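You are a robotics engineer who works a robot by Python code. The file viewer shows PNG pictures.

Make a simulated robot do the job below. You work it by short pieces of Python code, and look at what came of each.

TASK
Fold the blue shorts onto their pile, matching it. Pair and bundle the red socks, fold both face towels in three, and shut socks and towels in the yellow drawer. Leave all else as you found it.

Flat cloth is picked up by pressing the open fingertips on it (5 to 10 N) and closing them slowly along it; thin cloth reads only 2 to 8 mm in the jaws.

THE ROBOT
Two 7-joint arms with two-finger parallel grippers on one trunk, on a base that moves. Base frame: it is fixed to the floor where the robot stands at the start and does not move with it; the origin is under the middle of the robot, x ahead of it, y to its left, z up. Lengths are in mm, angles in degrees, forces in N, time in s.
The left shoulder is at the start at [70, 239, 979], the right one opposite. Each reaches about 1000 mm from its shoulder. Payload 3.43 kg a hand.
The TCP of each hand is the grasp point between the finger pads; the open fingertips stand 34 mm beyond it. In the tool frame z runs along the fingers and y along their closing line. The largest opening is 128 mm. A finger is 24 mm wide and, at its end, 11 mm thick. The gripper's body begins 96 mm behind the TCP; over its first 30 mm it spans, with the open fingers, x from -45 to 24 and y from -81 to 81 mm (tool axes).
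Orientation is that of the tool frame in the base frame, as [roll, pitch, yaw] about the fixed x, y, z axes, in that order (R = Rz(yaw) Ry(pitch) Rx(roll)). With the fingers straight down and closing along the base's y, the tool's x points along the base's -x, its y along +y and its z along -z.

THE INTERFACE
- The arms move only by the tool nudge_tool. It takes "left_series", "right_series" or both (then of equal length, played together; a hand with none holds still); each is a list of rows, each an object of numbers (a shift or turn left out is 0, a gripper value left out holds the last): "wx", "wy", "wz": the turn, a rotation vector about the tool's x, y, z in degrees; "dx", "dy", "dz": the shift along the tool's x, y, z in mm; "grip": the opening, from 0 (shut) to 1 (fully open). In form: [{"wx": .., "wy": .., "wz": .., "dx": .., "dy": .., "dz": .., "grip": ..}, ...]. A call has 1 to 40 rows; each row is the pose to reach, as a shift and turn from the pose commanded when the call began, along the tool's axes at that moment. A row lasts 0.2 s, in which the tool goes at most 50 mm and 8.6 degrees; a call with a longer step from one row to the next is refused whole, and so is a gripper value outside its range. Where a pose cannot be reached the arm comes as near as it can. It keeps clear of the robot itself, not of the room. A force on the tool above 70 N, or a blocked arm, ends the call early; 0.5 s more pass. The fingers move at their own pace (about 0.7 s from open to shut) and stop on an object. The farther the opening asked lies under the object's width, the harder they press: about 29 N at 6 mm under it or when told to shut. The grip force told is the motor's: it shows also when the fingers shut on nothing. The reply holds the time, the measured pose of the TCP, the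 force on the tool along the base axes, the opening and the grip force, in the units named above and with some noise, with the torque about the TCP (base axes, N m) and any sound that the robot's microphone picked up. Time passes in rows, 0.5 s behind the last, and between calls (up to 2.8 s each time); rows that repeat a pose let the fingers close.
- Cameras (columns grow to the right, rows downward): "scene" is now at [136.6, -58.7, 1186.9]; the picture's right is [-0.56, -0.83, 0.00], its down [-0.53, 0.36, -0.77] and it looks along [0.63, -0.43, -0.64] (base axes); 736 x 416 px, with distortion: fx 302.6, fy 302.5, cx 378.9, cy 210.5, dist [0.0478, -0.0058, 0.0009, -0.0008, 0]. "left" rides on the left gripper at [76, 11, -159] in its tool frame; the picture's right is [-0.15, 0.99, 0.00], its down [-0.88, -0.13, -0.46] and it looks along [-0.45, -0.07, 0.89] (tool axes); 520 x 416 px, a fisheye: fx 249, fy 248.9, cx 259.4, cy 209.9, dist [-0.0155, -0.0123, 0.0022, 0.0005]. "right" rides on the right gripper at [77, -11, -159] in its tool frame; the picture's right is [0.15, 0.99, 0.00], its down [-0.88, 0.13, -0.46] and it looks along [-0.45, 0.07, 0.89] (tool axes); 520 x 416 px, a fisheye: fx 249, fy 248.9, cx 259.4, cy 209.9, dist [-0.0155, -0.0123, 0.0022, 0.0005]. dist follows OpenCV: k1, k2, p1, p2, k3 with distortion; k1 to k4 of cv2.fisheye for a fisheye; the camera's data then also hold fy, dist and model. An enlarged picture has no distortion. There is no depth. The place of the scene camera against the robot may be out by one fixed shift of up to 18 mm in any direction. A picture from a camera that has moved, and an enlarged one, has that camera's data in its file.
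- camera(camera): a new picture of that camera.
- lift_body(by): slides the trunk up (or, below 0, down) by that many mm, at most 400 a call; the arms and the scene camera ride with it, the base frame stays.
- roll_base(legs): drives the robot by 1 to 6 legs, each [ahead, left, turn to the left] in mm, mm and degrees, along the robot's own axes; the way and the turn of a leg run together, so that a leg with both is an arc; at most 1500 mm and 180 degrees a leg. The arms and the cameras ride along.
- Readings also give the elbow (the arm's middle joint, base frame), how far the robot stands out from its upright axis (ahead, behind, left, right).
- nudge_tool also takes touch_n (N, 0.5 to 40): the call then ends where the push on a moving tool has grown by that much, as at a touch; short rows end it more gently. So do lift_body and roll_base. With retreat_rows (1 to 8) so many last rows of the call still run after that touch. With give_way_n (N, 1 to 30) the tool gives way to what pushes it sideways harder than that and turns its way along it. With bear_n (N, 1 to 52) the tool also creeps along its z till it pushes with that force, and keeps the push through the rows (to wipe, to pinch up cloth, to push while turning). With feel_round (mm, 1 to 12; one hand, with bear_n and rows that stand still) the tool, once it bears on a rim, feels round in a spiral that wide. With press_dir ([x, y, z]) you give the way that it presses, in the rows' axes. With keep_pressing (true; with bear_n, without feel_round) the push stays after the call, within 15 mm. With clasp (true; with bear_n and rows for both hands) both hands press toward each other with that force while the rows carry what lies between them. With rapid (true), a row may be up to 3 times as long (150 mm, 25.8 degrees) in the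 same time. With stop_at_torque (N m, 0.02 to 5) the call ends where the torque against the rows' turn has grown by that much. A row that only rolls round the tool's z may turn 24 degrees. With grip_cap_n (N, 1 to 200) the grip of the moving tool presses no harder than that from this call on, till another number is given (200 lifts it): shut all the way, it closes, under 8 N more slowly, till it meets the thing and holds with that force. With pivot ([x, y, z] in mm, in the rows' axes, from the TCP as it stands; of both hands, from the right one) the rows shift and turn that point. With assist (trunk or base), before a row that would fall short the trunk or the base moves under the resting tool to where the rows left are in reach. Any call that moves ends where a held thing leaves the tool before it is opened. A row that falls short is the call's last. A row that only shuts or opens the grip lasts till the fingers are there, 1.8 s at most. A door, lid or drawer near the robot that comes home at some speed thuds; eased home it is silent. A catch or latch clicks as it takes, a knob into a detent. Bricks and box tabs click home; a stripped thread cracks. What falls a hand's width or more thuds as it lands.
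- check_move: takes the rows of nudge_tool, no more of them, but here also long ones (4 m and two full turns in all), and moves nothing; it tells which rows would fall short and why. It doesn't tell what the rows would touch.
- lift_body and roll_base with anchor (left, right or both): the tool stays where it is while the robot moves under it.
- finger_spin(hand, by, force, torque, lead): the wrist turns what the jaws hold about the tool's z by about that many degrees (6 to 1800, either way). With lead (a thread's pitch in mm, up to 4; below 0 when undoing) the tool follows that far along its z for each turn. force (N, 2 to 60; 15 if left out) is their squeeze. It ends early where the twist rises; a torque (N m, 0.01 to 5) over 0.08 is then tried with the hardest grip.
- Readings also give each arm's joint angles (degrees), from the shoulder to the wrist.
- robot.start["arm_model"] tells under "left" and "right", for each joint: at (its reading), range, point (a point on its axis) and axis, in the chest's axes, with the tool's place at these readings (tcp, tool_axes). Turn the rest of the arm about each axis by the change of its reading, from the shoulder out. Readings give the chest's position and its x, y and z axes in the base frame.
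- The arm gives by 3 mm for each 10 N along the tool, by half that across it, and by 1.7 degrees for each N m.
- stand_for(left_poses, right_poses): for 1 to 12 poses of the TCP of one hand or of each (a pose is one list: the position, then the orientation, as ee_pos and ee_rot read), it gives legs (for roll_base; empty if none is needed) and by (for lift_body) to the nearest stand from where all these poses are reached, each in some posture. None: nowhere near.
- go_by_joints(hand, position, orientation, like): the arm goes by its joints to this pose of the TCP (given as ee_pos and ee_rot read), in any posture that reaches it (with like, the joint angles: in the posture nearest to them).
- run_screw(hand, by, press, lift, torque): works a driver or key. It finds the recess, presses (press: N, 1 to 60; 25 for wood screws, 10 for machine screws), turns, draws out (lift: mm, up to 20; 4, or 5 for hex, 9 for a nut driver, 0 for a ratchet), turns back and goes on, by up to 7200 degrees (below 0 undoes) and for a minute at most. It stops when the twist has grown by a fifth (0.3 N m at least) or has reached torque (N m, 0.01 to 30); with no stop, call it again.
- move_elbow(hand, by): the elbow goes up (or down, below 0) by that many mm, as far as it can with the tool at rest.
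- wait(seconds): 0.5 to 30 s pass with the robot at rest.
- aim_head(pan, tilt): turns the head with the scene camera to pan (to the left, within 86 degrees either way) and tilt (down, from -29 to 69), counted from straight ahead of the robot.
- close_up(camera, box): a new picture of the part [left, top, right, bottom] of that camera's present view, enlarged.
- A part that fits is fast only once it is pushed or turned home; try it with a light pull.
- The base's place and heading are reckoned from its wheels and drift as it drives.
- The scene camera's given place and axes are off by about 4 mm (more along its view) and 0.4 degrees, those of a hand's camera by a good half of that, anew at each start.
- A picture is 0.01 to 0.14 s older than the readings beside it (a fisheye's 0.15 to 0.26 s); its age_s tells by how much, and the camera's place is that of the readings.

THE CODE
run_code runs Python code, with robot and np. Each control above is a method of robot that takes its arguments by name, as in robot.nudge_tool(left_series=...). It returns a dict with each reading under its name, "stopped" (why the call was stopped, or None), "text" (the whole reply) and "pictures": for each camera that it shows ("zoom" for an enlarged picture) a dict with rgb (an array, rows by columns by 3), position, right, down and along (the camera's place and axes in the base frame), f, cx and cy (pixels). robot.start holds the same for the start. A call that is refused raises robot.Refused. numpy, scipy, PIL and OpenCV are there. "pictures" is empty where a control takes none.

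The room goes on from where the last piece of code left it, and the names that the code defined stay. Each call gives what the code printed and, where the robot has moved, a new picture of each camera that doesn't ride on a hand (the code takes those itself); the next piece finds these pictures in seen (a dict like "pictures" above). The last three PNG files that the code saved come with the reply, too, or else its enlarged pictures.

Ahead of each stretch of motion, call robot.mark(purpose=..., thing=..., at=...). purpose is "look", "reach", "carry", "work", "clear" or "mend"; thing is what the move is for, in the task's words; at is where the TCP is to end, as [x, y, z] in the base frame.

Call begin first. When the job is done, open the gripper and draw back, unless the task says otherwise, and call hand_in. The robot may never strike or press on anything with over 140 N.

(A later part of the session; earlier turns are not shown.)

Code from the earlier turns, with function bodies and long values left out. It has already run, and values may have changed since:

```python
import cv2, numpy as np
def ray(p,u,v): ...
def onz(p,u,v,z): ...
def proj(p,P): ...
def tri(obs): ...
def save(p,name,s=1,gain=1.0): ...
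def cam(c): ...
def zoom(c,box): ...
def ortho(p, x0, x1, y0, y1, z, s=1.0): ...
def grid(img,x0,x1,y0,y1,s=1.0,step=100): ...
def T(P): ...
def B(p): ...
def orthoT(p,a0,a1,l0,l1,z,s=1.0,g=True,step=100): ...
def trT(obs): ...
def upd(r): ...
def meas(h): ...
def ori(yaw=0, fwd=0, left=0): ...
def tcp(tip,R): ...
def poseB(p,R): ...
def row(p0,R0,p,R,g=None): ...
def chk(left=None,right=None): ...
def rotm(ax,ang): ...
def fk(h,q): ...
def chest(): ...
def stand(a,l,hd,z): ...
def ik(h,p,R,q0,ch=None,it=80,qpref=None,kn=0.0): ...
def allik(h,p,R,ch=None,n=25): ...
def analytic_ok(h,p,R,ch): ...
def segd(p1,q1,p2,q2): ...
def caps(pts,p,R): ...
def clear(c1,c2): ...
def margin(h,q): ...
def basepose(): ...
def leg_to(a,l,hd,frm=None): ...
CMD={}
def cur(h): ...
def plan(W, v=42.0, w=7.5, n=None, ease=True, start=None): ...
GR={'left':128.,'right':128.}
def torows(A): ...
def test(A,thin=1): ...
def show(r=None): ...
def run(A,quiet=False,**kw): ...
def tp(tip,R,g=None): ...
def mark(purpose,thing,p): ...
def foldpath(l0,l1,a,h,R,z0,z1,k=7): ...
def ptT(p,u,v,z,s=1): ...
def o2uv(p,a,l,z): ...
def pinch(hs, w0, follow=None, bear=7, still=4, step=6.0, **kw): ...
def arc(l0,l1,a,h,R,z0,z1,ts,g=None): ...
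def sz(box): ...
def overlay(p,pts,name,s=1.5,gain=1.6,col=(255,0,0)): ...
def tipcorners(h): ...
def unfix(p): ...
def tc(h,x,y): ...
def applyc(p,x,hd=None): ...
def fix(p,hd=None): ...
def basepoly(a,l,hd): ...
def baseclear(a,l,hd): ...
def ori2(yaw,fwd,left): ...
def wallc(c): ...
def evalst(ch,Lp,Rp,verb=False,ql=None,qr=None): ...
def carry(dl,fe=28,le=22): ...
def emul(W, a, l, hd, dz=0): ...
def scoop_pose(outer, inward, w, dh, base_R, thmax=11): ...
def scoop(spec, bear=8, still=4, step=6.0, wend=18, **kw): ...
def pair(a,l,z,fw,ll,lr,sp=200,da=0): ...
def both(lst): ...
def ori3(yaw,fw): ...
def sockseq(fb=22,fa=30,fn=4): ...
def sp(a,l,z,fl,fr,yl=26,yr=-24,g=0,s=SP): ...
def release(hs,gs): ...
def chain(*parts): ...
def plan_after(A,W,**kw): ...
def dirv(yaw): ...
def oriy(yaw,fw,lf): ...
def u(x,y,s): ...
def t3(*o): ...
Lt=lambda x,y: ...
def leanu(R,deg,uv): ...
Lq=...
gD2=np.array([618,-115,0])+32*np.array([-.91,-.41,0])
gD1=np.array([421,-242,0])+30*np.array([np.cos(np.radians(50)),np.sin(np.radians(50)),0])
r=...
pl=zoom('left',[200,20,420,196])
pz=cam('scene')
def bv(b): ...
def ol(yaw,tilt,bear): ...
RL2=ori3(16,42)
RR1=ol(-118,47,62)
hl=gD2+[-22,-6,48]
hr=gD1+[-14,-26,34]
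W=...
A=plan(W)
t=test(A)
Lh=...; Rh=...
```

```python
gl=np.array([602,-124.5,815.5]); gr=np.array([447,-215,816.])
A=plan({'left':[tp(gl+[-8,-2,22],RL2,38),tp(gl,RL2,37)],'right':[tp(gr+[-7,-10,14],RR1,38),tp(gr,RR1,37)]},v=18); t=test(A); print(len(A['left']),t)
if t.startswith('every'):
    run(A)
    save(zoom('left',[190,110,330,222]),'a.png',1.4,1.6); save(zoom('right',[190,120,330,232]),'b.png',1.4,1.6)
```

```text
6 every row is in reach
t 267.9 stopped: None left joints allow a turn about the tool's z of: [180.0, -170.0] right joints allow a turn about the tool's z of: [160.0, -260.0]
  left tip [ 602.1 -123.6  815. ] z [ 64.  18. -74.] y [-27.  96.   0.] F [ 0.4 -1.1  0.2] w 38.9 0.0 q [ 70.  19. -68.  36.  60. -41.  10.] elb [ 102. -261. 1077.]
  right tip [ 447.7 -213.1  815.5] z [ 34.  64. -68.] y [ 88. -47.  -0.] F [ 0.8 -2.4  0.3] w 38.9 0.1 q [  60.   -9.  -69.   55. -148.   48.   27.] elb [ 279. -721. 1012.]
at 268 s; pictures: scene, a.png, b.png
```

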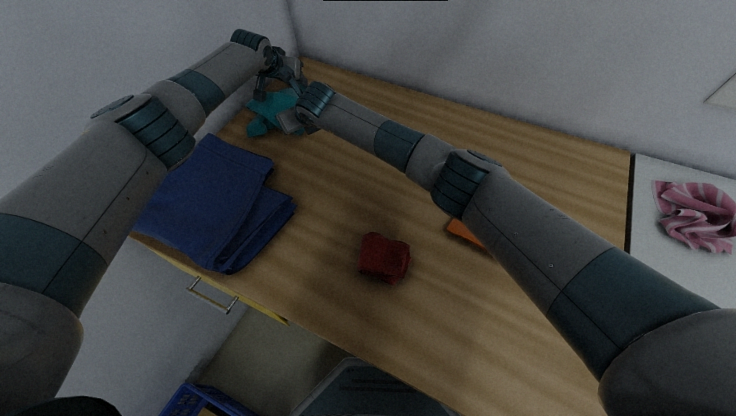

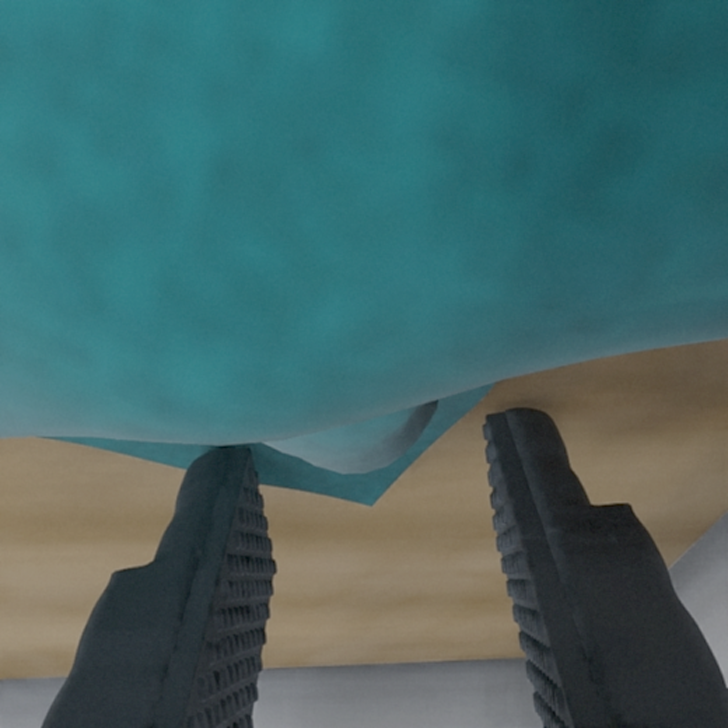

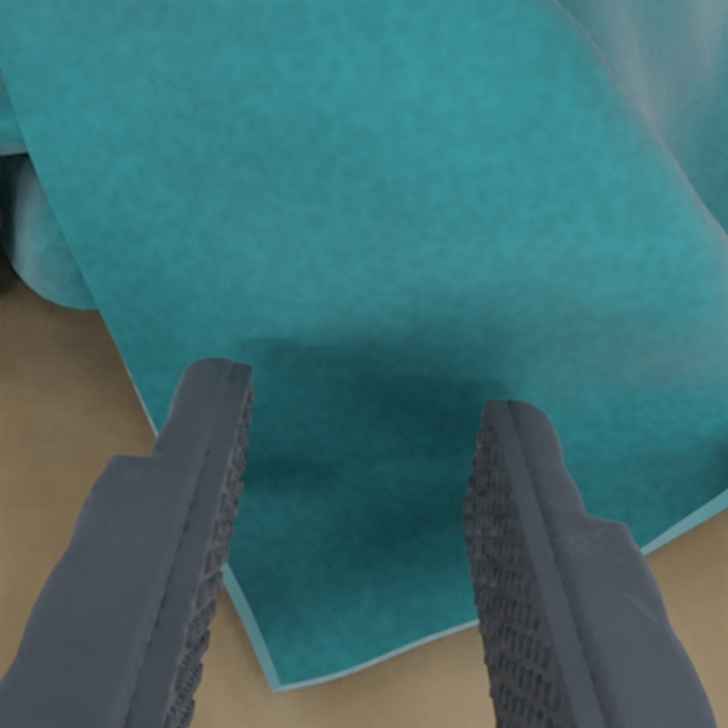

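```python
inw=-dirv(16); w0=38; p,R=cur('left'); p1,R1=scoop_pose([0,0,0],inw,w0,1.5,RL2); o=p-p1
ws=np.linspace(w0,14,5)[1:]
Lr=[(p,R1,None)]*4
for w in ws:
    q,Rq=scoop_pose(o+inw*(w0-w)*0.8,inw,w,1.5,RL2); Lr.append((q,Rq,float(w)))
Lr+=[(q+inw*2,Rq,0)]*4
pr,Rr=cur('right'); Rrw=[(pr,Rr,None)]*4+[(pr,Rr,float(w)) for w in ws]+[(pr,Rr,0)]*4
r=run({'left':Lr,'right':Rrw},bear_n=7)
save(zoom('left',[190,110,330,222]),'a.png',1.4,1.6); save(zoom('right',[190,120,330,232]),'b.png',1.4,1.6)
```

```text
t 270.6 stopped: None left joints allow a turn about the tool's z of: [170.0, -180.0] right joints allow a turn about the tool's z of: [160.0, -250.0]
  left tip [ 612.2 -130.5  810.4] z [ 67.  11. -73.] y [-27.  96. -11.] F [-0.7  0.4  7.2] w 4.6 29.4 q [ 70.  15. -62.  25.  70. -39.  -2.] elb [ 120. -284. 1079.]
  right tip [ 450.  -208.1  811.5] z [ 34.  64. -68.] y [ 88. -47.   0.] F [-0.2 -2.   3.7] w 4.4 4.6 q [  60.  -10.  -69.   52. -148.   47.   26.] elb [ 274. -713. 1015.]
at 271 s; pictures: scene, a.png, b.png
```

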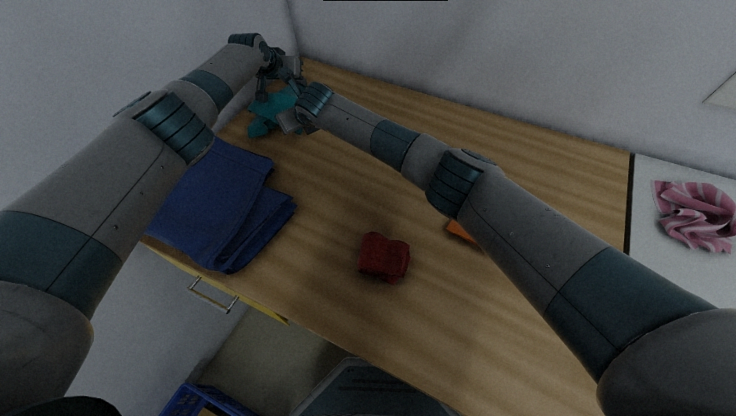

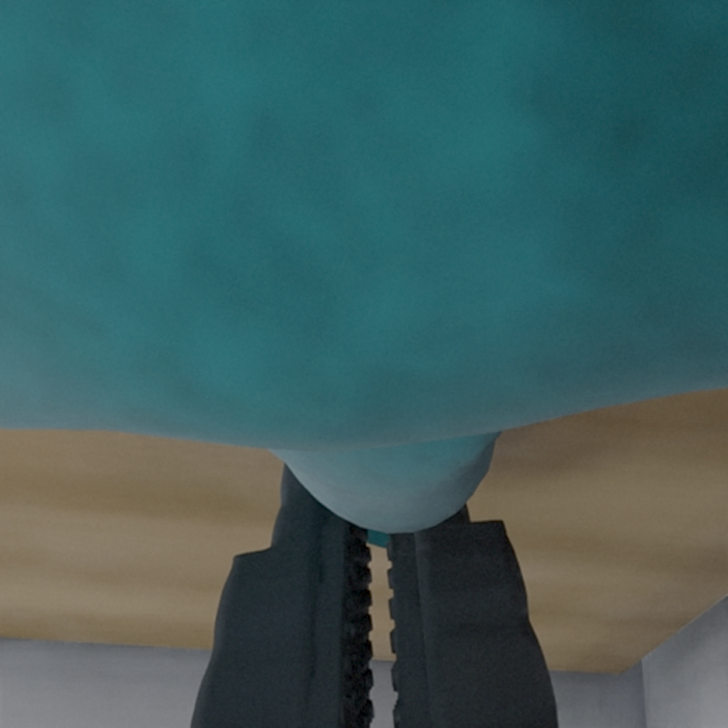

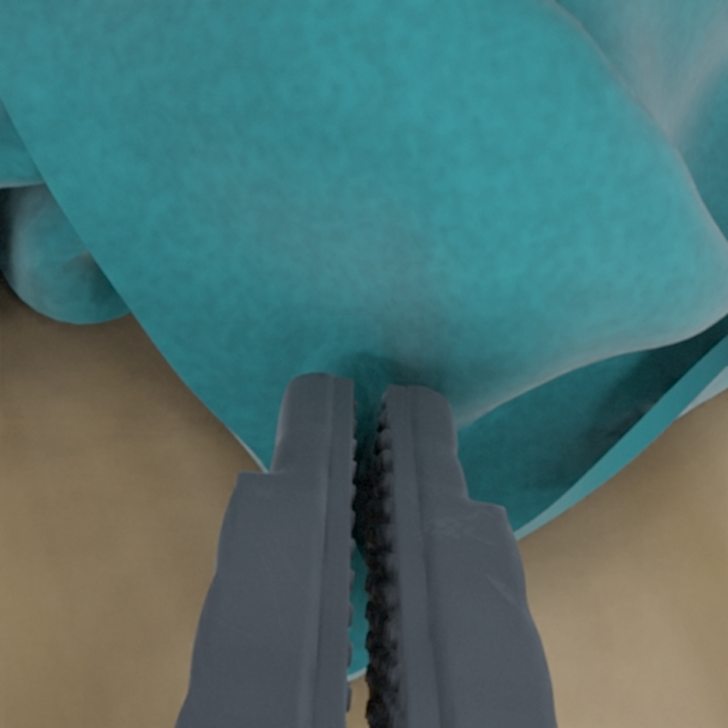

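```python
r=robot.camera(camera='right'); print(r['text'][:900])
save(zoom('left',[190,110,330,222]),'a.png',1.4,1.6); save(zoom('right',[190,120,330,232]),'b.png',1.4,1.6); save(cam('right'),'c.png',2,1.6)
```

```text
taken
at 271 s; pictures: a.png, b.png, c.png
```

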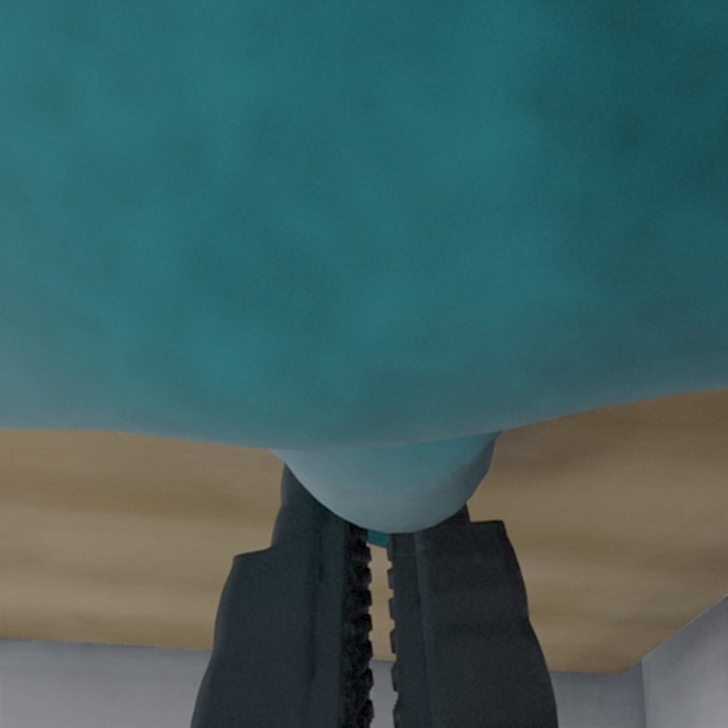

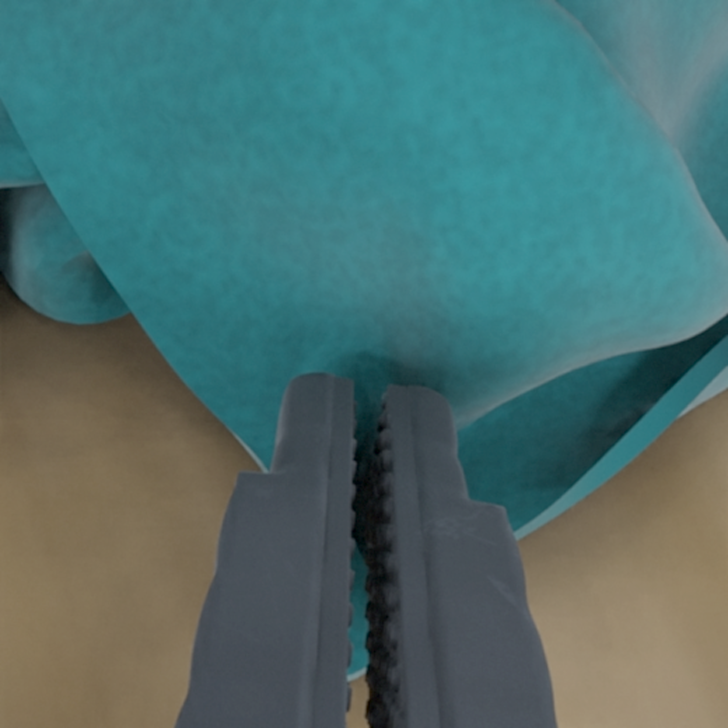

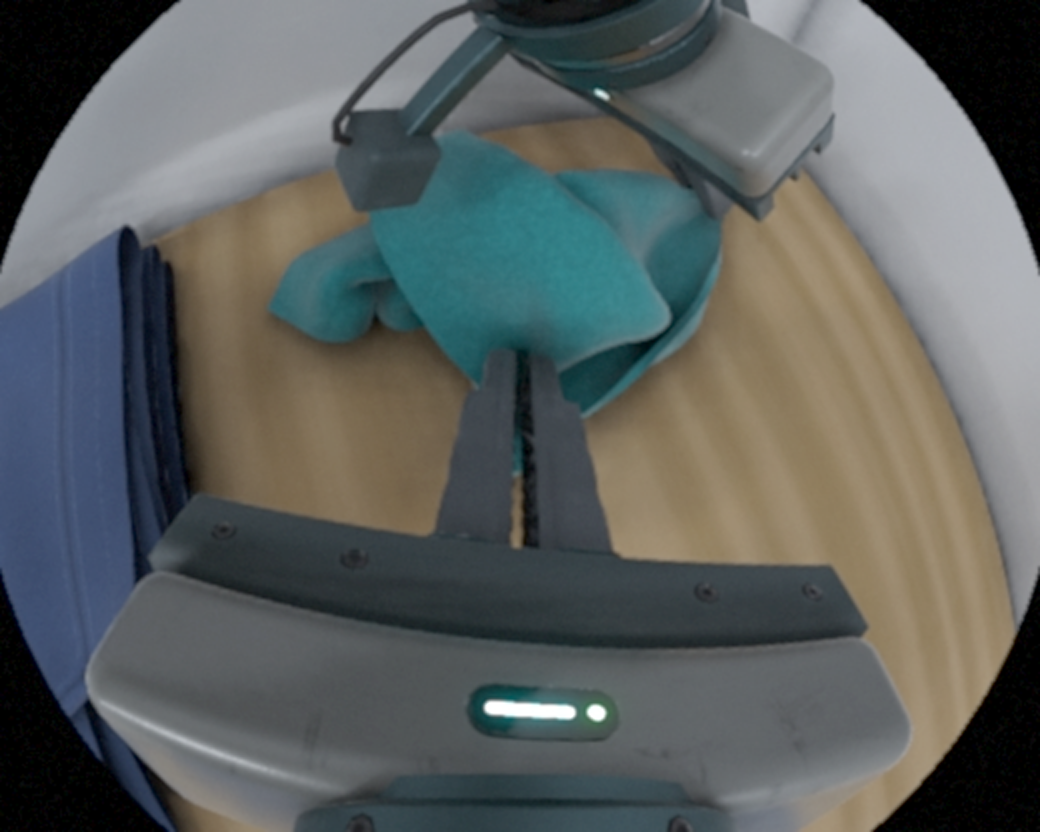

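```python
GR.update(left=0,right=0)
W={'left':[tp([604,-140,870],ori3(16,42),0),tp([600,-215,1010],ori3(18,38),0),tp([600,-340,1135],ori3(20,34),0),tp([600,-428,1172],ori3(20,32),0)],
   'right':[tp([452,-232,872],ol(-115,45,60),0),tp([478,-372,1010],ol(-100,36,52),0),tp([555,-540,1135],ol(-80,26,36),0),tp([600,-642,1172],ol(-65,20,20),0)]}
A=plan(W,v=40); t=test(A); print(len(A['left']),t,np.array(evalst(chest(),W['left'],W['right'],True)))
if t.startswith('every'):
    mark('carry','teal face towel',[590,-535,1200]); run(A)
    Lh=cam('left');Rh=cam('right');Zh=cam('scene')
    save(Lh,'a.png',1.6,1.6); save(Rh,'b.png',1.6,1.6); save(sz([280,0,560,200]),'c.png',1.5,1.7)
```

```text
[ 64.  15. -39.  43.  37. -56.   6.] 0 [  71.   -4.  -82.   63. -137.   51.   34.] 0 21 62 [ 104. -275. 1052.] [ 324. -733. 1078.]
[ 73.  15. -44.  58.  38. -77.  21.] 0 [  91.   12.  -88.   86. -117.   67.   23.] 0 49 138 [ 123. -270. 1111.] [ 393. -835. 1217.]
[ 85.   6. -49.  59.  41. -93.  33.] 0 [105.  25. -89.  84. -96.  81. -15.] 0 41 240 [ 169. -322. 1198.] [ 396. -937. 1320.]
[ 90.  -1. -51.  56.  43. -98.  38.] 0 [109.  30. -89.  78. -92.  91. -44.] 0 38 292 [ 191. -374. 1233.] [ 391. -976. 1339.]
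17 every row is in reach [ 0.  21.4 16.8 61.7]
t 274.6 stopped: None left joints allow a turn about the tool's z of: [220.0, -160.0] right joints allow a turn about the tool's z of: [220.0, -120.0]
  left tip [ 601.6 -436.5 1171.4] z [ 50.  17. -85.] y [-34.  94.  -1.] F [  1.4 -11.3   0.2] w 4.6 28.8 q [ 97.   4. -68.  58.  61. -91.  46.] elb [ 176. -351. 1278.]
  right tip [ 600.5 -641.4 1169.3] z [ 31.  13. -94.] y [85. 41. 34.] F [-0.7 10.6 -0.8] w 4.6 5.3 q [ 100.   29.  -71.   79. -102.  102.  -45.] elb [ 404. -967. 1287.]
at 275 s; pictures: scene, a.png, b.png, c.png
```

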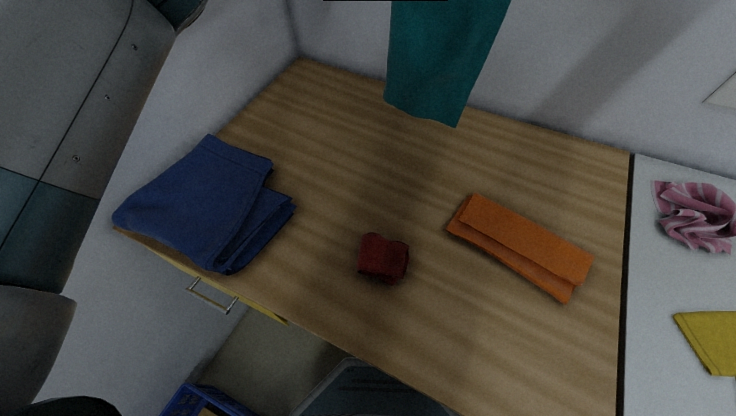

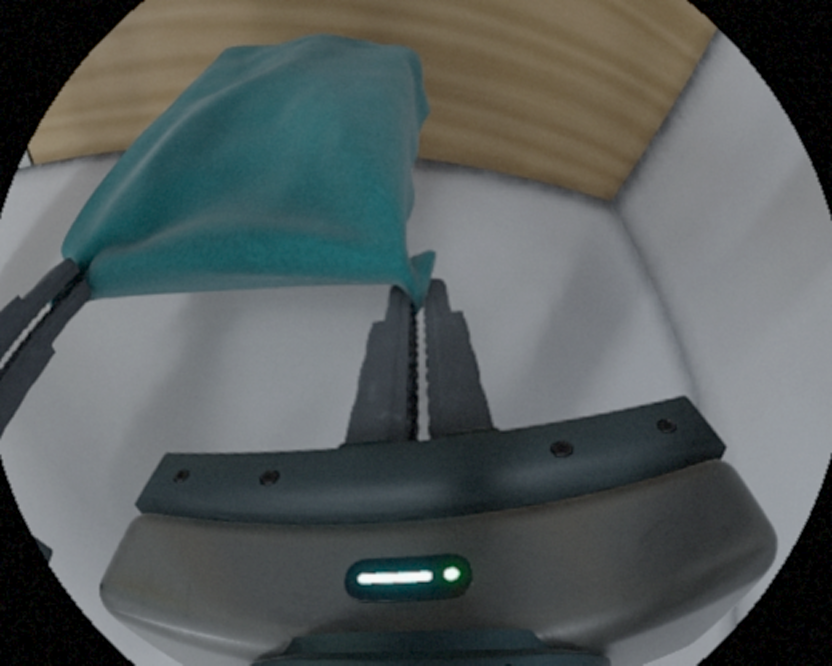

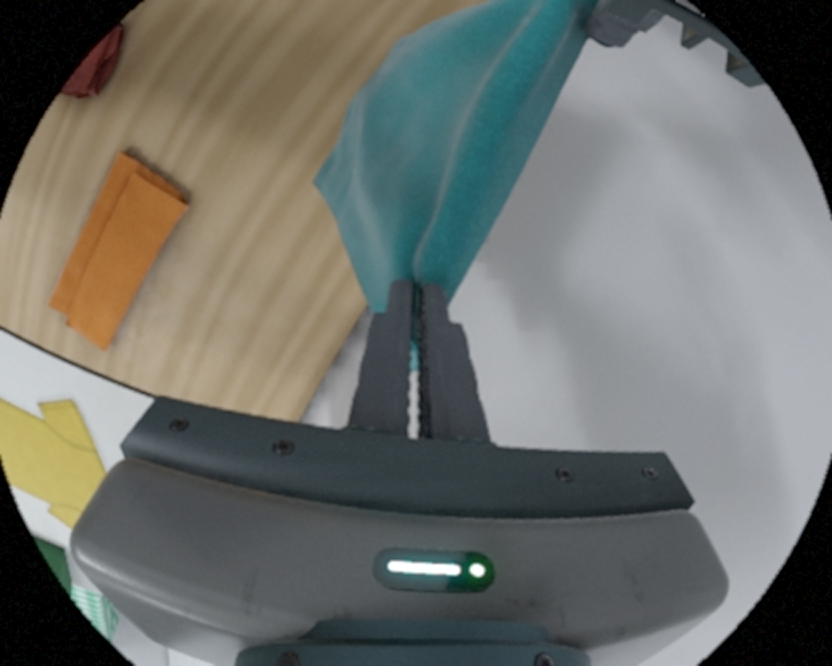

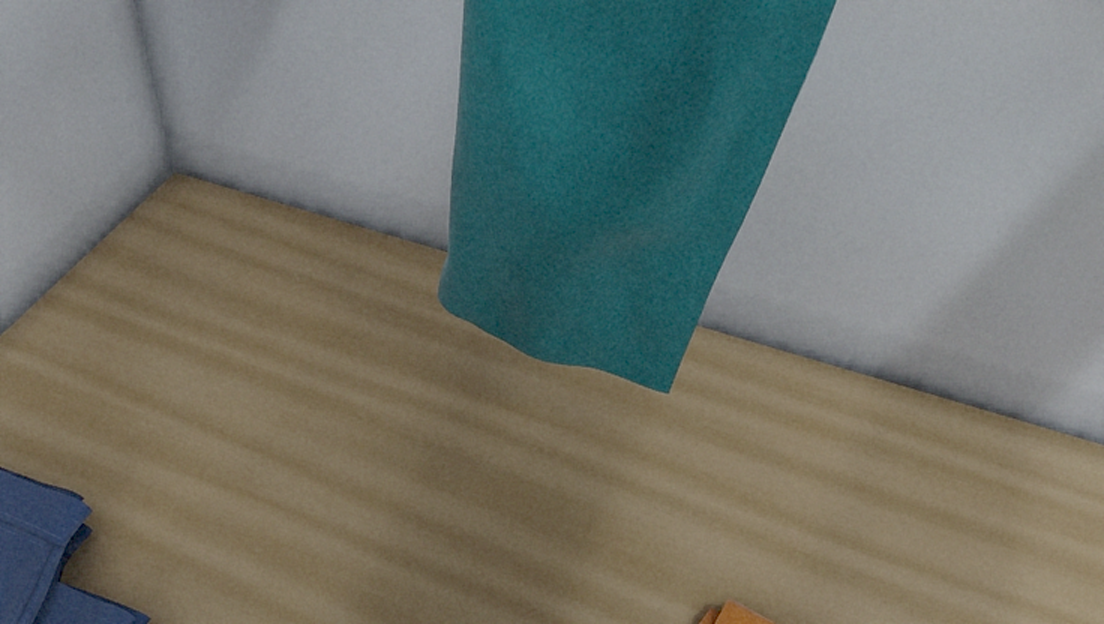

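```python
Zh=sz([340,30,500,150]); save(Zh,'c.png',1.5,1.8)
Lz=zoom('left',[110,0,310,160]); save(Lz,'a.png',2,1.7); Rz=zoom('right',[170,0,370,160]); save(Rz,'b.png',2,1.7)
Zo=sz([280,0,560,200])
print('BR',t3((Zo,669,392,1.5),(Lh,222,50,1.6),(Rh,314,183,1.6)))
```

```text
BR (array([ 573.3, -633.2,  868.5]), [0.8, 1.8, 2.3])
at 280 s; pictures: c.png, a.png, b.png
```

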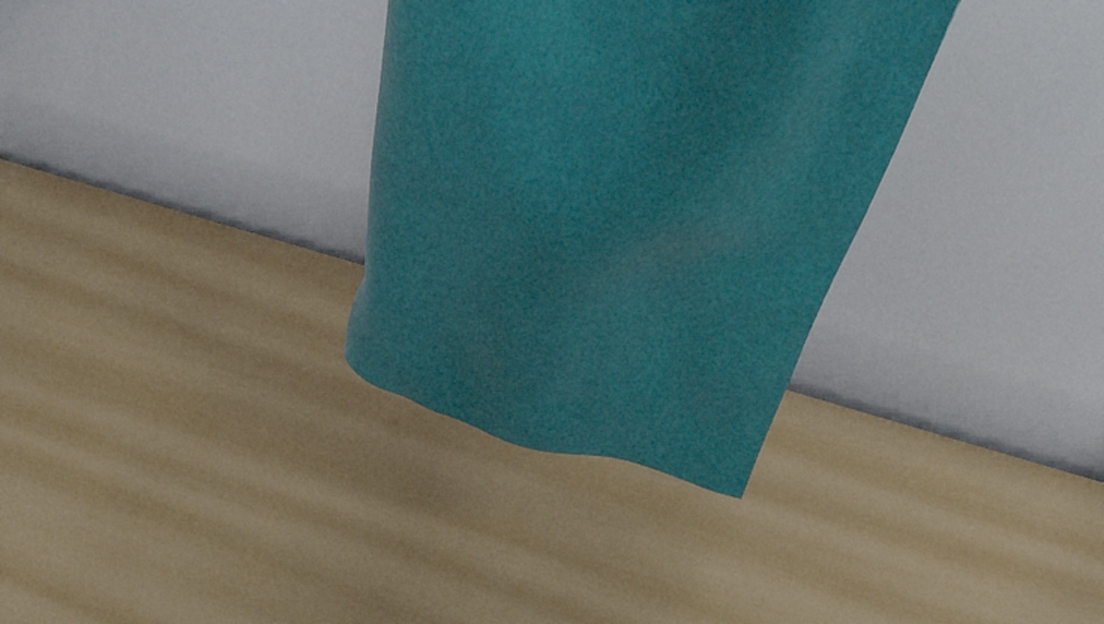

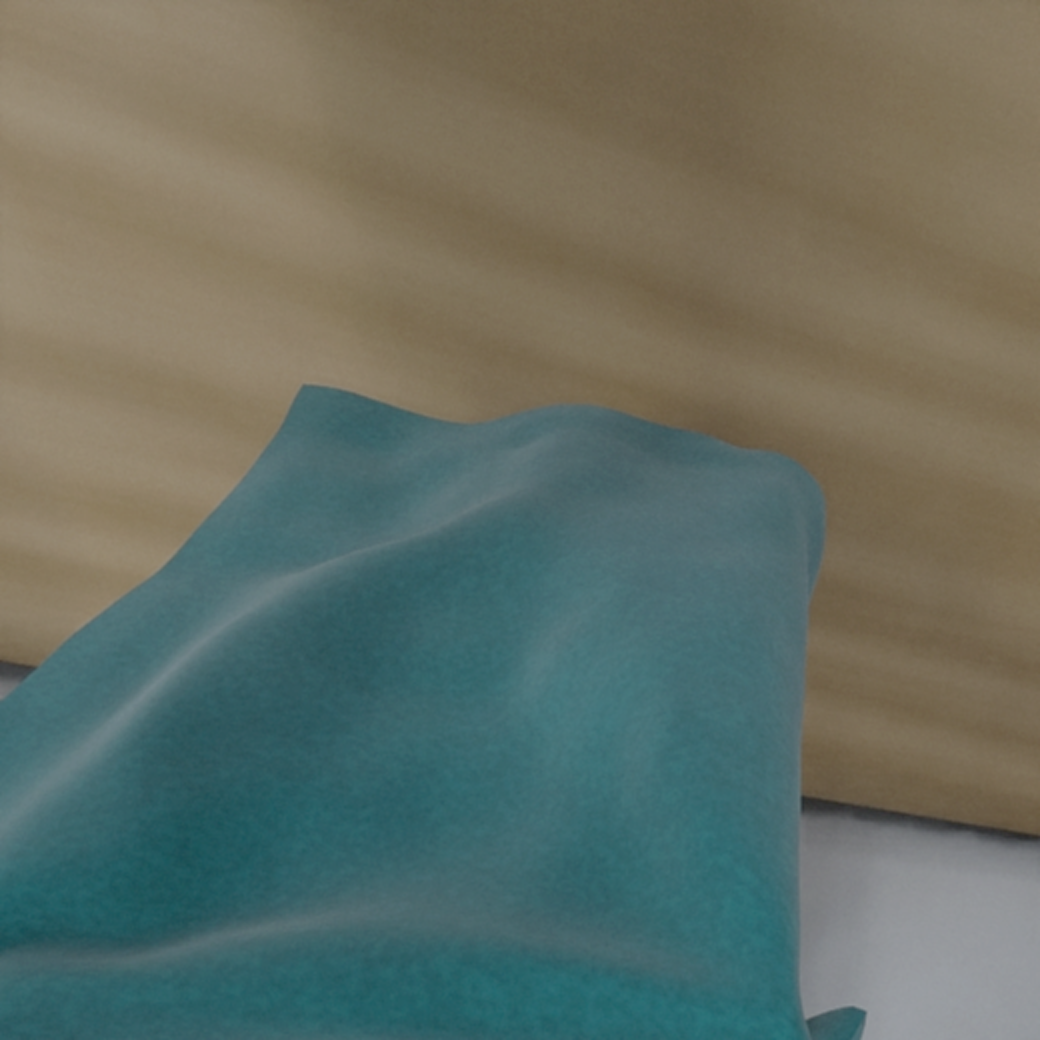

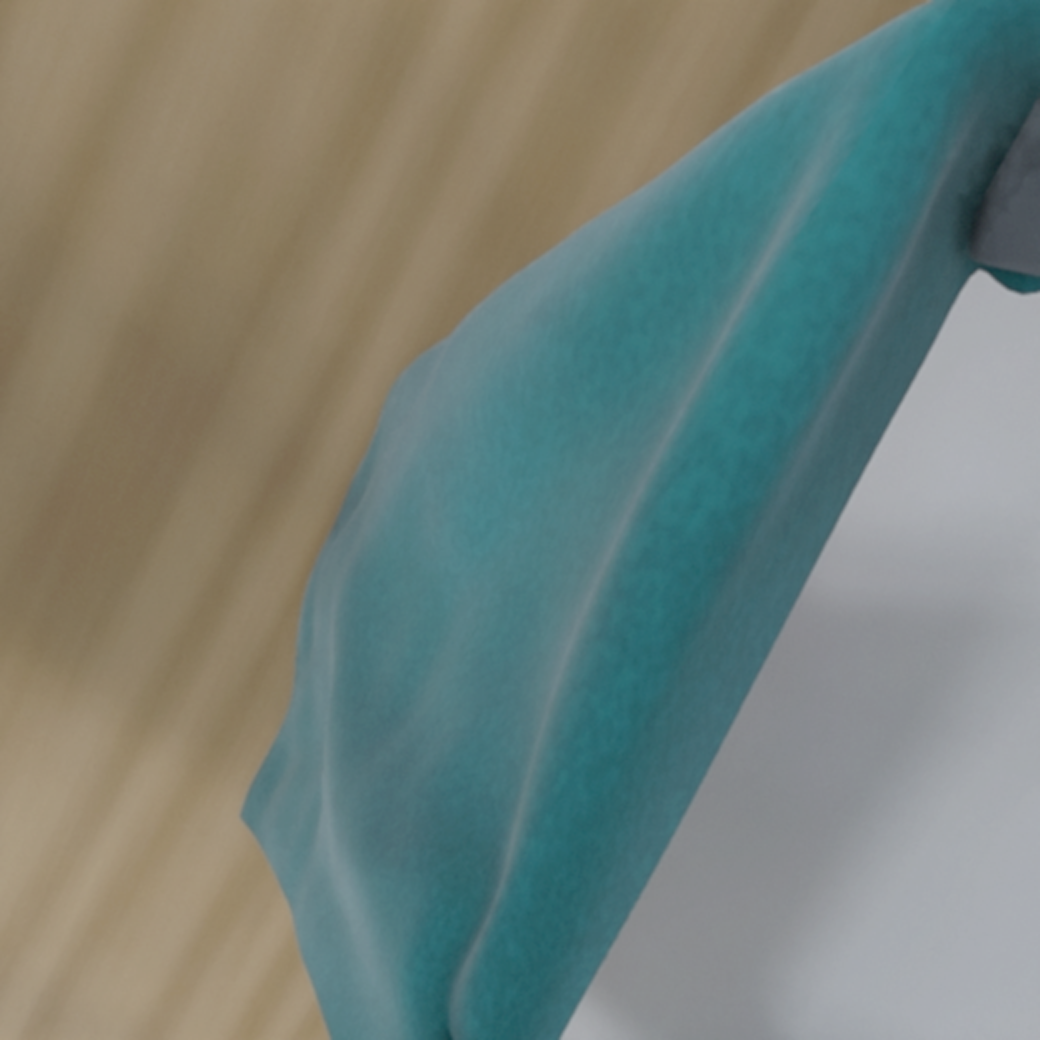

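```python
print('BR',t3((Zh,742,497,1.5),(Lz,304,385,2),(Rz,242,815,2)))
print('BLs',t3((Zh,352,370,1.5),(Lz,805,466,2)), 'mid',t3((Zh,560,456,1.5),(Lz,565,405,2)))
tl_=meas('left')[0]+34*meas('left')[1][:,2]
pts=[(628,1140),(600,1103),(530,1063),(440,992),(350,925),(288,888)]
yl=[36,48,52,52,50,48]; fl=[32,32,28,22,18,16]; yr=[-62,-58,-55,-52,-50,-48]; fr=[22,22,18,12,6,2]
W={'left':[tp([a,-436,z+2],ol(y,f,22),0) for (a,z),y,f in zip(pts,yl,fl)],'right':[tp([a,-630,z],ol(y,f,22),0) for (a,z),y,f in zip(pts,yr,fr)]}
A=plan(W,v=32); t=test(A); print(len(A['left']),t,np.array(evalst(chest(),W['left'],W['right'],True)))
```

```text
BR (array([ 579.8, -630.2,  862.8]), [1.9, 6.0, 4.5])
BLs (array([ 550. , -434.4,  895. ]), [0.1, 0.1]) mid (array([ 561.7, -535. ,  867.8]), [7.0, 7.0])
[ 89.  -5. -48.  49.  37. -94.  51.] 0 [105.  29. -89.  76. -96.  87. -48.] 0 20 324 [ 204. -406. 1222.] [ 400. -969. 1316.]
[ 82.  -1. -50.  62.  37. -98.  68.] 0 [103.  32. -89.  84. -98.  86. -45.] 0 23 291 [ 192. -373. 1176.] [ 404. -985. 1298.]
[  80.    8.  -57.   80.   47. -103.   83.] 0 [101.  33. -89.  96. -97.  88. -38.] 0 18 232 [ 162. -314. 1152.] [ 406. -994. 1283.]
[  77.   19.  -65.   97.   58. -103.   95.] 0 [ 96.  32. -91. 108. -96.  88. -29.] 0 15 172 [ 117. -254. 1128.] [ 410. -988. 1251.]
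[  72.   27.  -70.  112.   60. -102.  102.] 0 [ 91.  29. -94. 116. -97.  86. -19.] 0 17 131 [  68. -213. 1097.] [ 413. -966. 1216.]
[  67.   32.  -72.  122.   60. -102.  105.] 0 [ 88.  26. -97. 121. -98.  85. -13.] 0 20 110 [  32. -192. 1074.] [ 413. -942. 1194.]
18 every row is in reach [  0.   14.6  11.9 110.4]
at 281 s; pictures: scene
```

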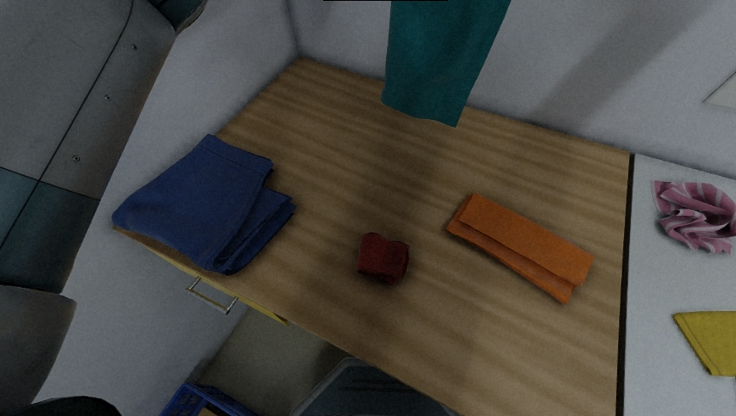

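```python
W={'left':[tp([620,-434,1160],ol(36,32,14),0),tp([630,-434,1132],ol(54,31,8),0)],'right':[tp([620,-632,1156],ol(-62,22,28),0),tp([630,-629,1126],ol(-58,24,38),0)]}
A=plan(W,v=28); t=test(A); print(len(A['left']),t,np.array(evalst(chest(),W['left'],W['right'],True)))
if t.startswith('every'):
    run(A)
    Lh=cam('left');Rh=cam('right'); Zh=sz([320,0,540,160])
    save(Lh,'a.png',1.6,1.6); save(Rh,'b.png',1.6,1.6); save(Zh,'c.png',1.5,1.7)
```

```text
[ 90.  -2. -49.  53.  43. -94.  53.] 0 [106.  30. -87.  77. -94.  88. -48.] 0 49 300 [ 196. -382. 1229.] [ 399. -979. 1321.]
[ 86.  -4. -43.  50.  40. -92.  67.] 0 [102.  33. -86.  78. -95.  82. -52.] 0 58 309 [ 199. -391. 1207.] [ 404. -994. 1294.]
7 every row is in reach [  0.   48.5  19.5 300.1]
t 284.1 stopped: None left joints allow a turn about the tool's z of: [250.0, -130.0] right joints allow a turn about the tool's z of: [240.0, -120.0]
  left tip [ 630.3 -424.8 1129.1] z [ 50.   9. -86.] y [-71.  60. -36.] F [ 0.1 -3.2  0.2] w 4.2 29.1 q [ 92.   2. -62.  51.  57. -86.  73.] elb [ 185. -362. 1243.]
  right tip [ 630.5 -629.5 1122.1] z [ 32.  25. -91.] y [78. 48. 40.] F [0.6 1.  0.1] w 4.2 4.0 q [  94.   32.  -70.   79. -104.   91.  -53.] elb [ 408. -985. 1248.]
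at 284 s; pictures: scene, a.png, b.png, c.png
```

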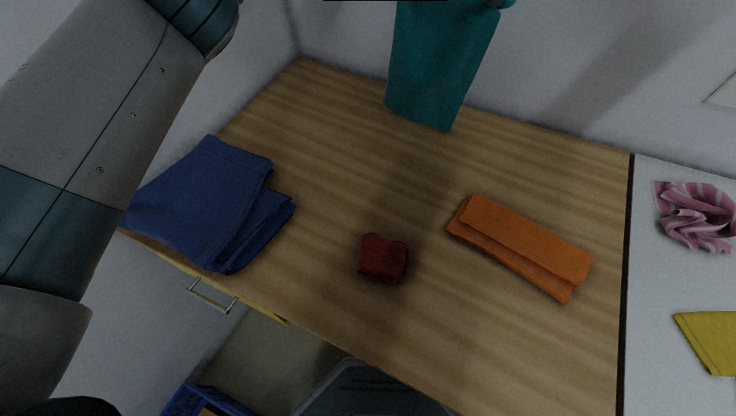

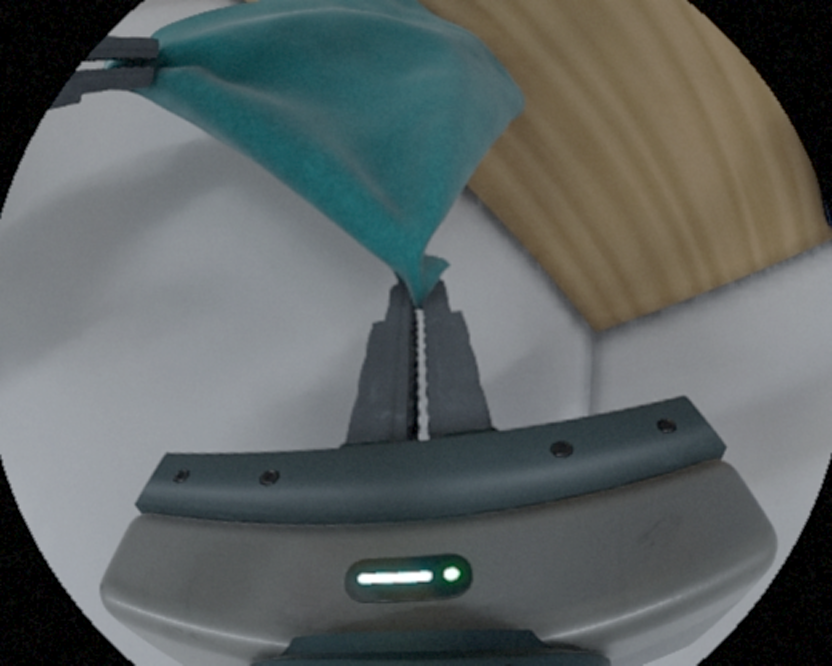

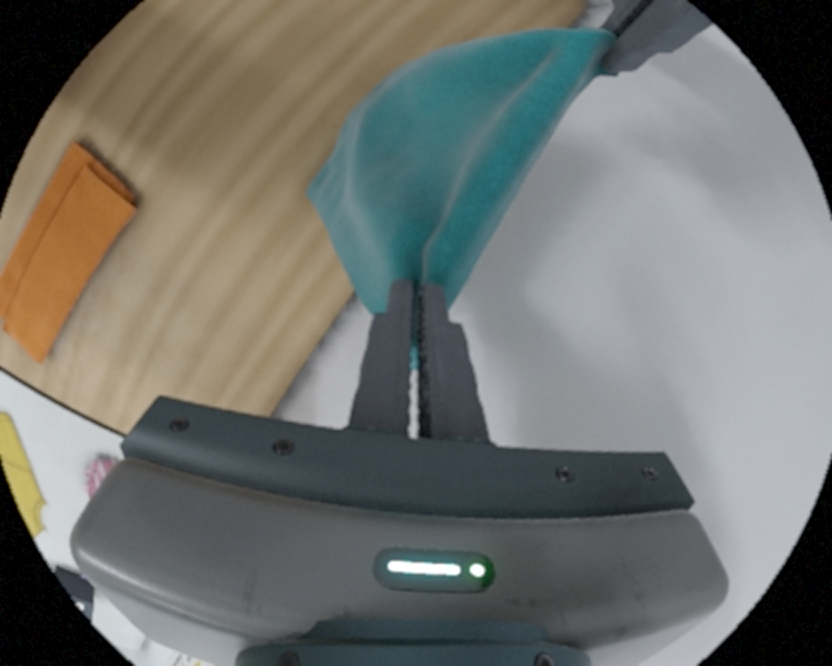

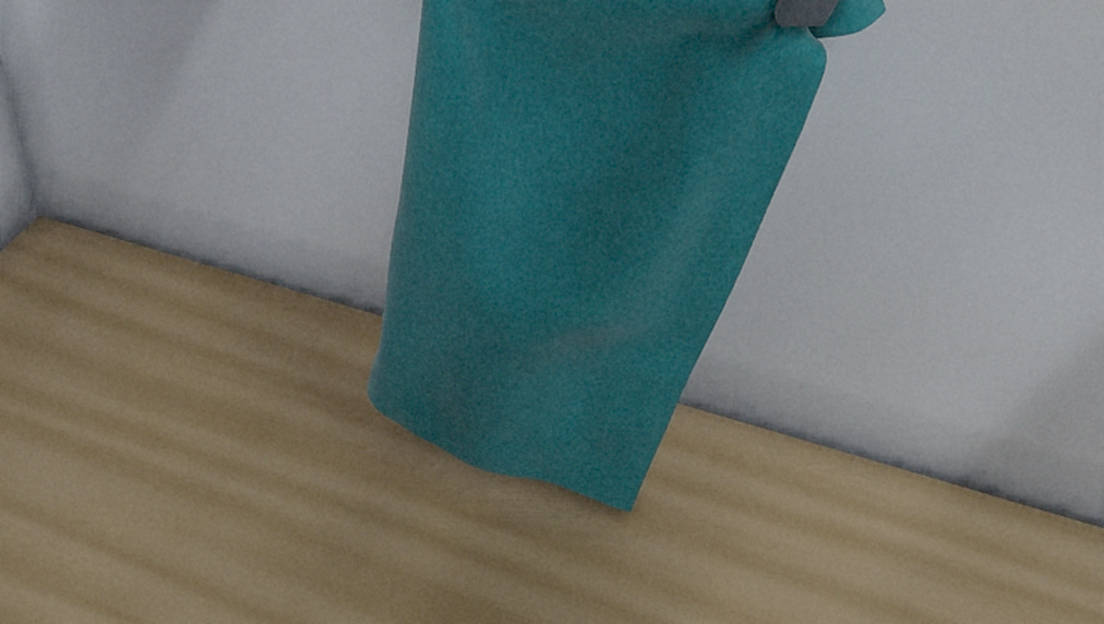

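```python
print('BR',t3((Zh,632,512,1.5),(Rh,308,190,1.6)))
print('BLs',t3((Zh,371,400,1.5),(Lh,520,90,1.6)))
pts=[(622,-10,1108),(603,-26,1095),(560,-32,1072),(445,-30,995),(352,-28,925),(288,-28,888)]
yl=[54,54,54,54,52,50]; fl=[31,31,29,23,18,16]; yr=[-58,-57,-55,-52,-50,-48]; fr=[24,24,21,16,12,10]; br=[38,40,42,50,60,70]
W={'left':[tp([a,-426+d,z+5],ol(y,f,6),0) for (a,d,z),y,f in zip(pts,yl,fl)],'right':[tp([a,-627+d,z],ol(y,f,b),0) for (a,d,z),y,f,b in zip(pts,yr,fr,br)]}
A=plan(W,v=30); t=test(A); print(len(A['left']),t,np.array(evalst(chest(),W['left'],W['right'])))
if t.startswith('every'):
    mark('carry','teal face towel',[285,-555,920]); run(A)
    Lh=cam('left');Rh=cam('right'); Zh=sz([320,70,540,260])
    save(Lh,'a.png',1.6,1.6); save(Rh,'b.png',1.6,1.6); save(Zh,'c.png',1.5,1.7)
```

```text
BR (array([ 610.1, -611.8,  813. ]), [1.6, 1.6])
BLs (array([ 581.9, -430.1,  865. ]), [4.5, 4.5])
16 every row is in reach [  0.   61.6  14.  107.3]
t 289.6 stopped: None left joints allow a turn about the tool's z of: [310.0, -70.0] right joints allow a turn about the tool's z of: [190.0, -160.0]
  left tip [ 288.3 -454.7  891.8] z [ 28.   3. -96.] y [-74.  64. -20.] F [ 0.5 -0.6 -0.2] w 4.2 29.1 q [  64.   32.  -68.  123.   60. -101.  107.] elb [  24. -198. 1057.]
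  right tip [ 288.5 -655.2  884.2] z [  6.  17. -98.] y [74. 65. 16.] F [ 0.5 -0.3 -0.3] w 4.2 3.8 q [  72.   35.  -80.  130. -109.   92.  -15.] elb [  393. -1013.  1105.]
at 290 s; pictures: scene, a.png, b.png, c.png
```

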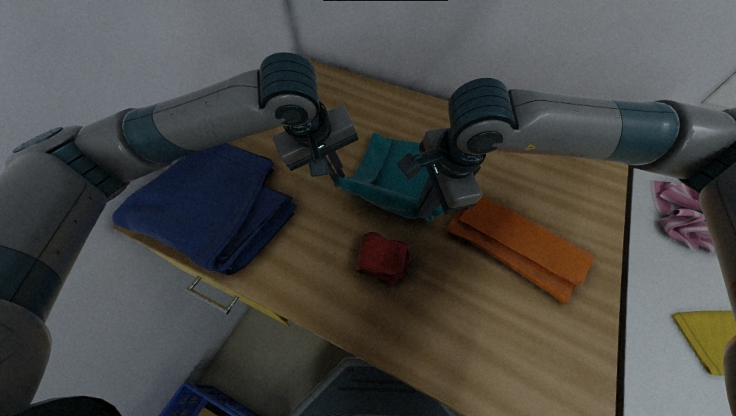

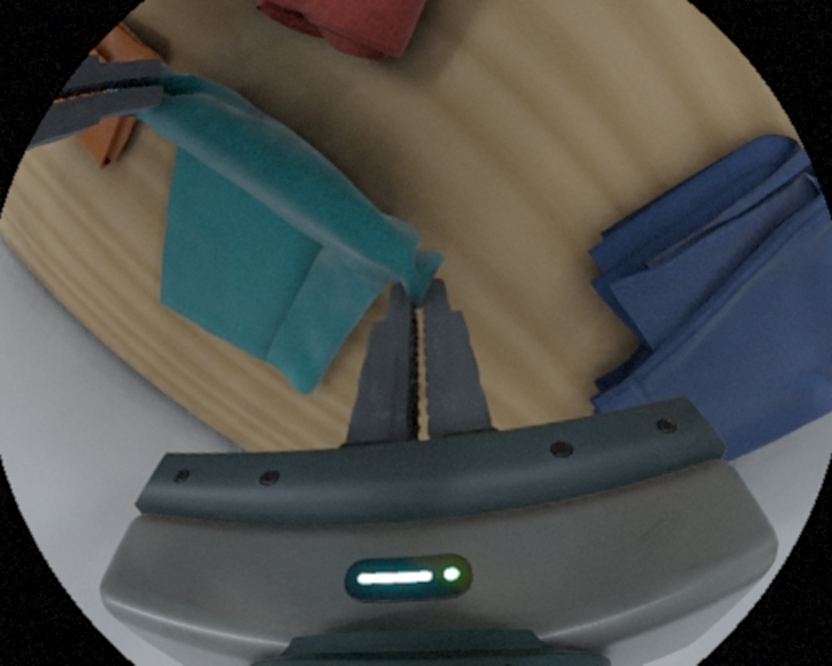

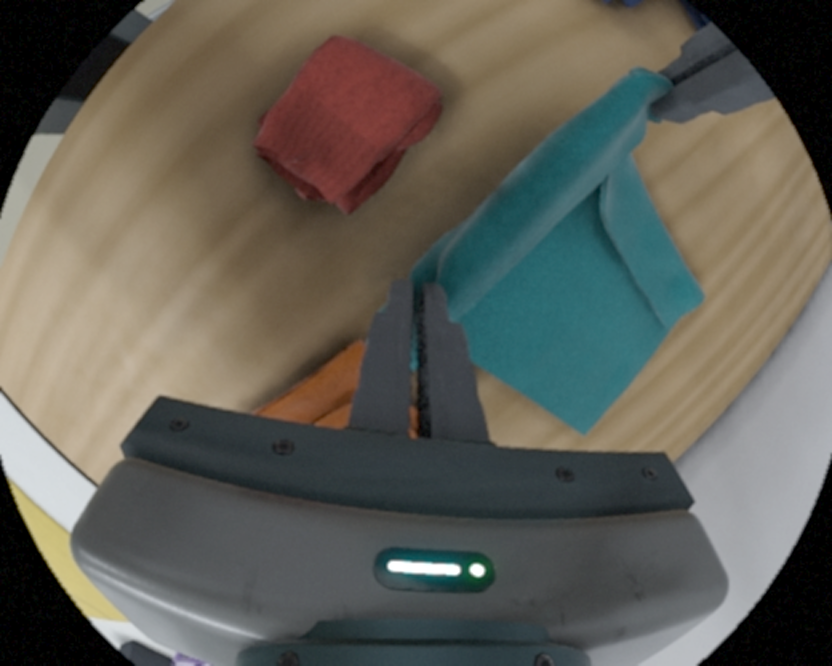

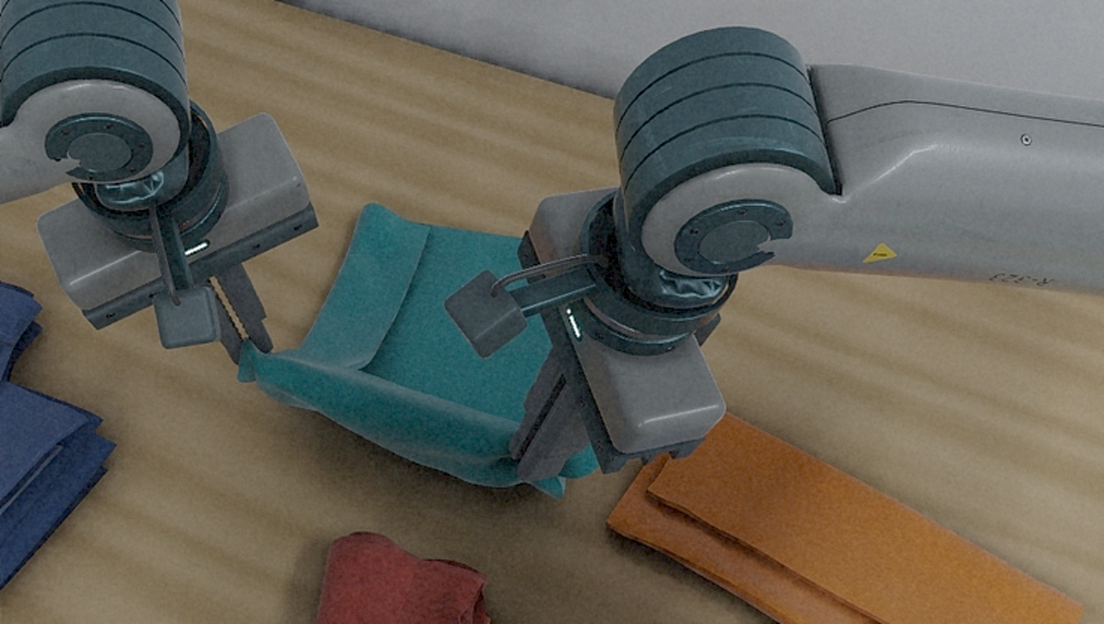

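```python
print('FR',ptT(Rh,585,434,803,1.6),ptT(Lh,161,300,803,1.6))
print('flap corner',t3((Rh,668,331,1.6),(Lh,266,360,1.6),(Zh,429,226,1.5)))
print('fold far',t3((Rh,703,297,1.6),(Lh,308,393,1.6),(Zh,368,204,1.5)))
print('flap near',t3((Rh,601,195,1.6),(Zh,368,365,1.5)))
save(orthoT(Rh,100,620,-760,-360,806,2,step=50),'a.png'); save(orthoT(Lh,100,620,-760,-360,806,2,step=50),'b.png')
save(zoom('right',[270,20,450,220]),'c.png',2,1.6)
```

```text
FR [ 554.1 -621.7  803. ] [ 549.8 -621.3  803. ]
flap corner (array([ 524.2, -481.7,  802. ]), [3.0, 2.3, 5.1])
fold far (array([ 524.2, -423.7,  805.2]), [1.9, 2.0, 3.8])
flap near (array([ 321.6, -523.4,  869.1]), [2.0, 2.0])
at 290 s; pictures: a.png, b.png, c.png
```

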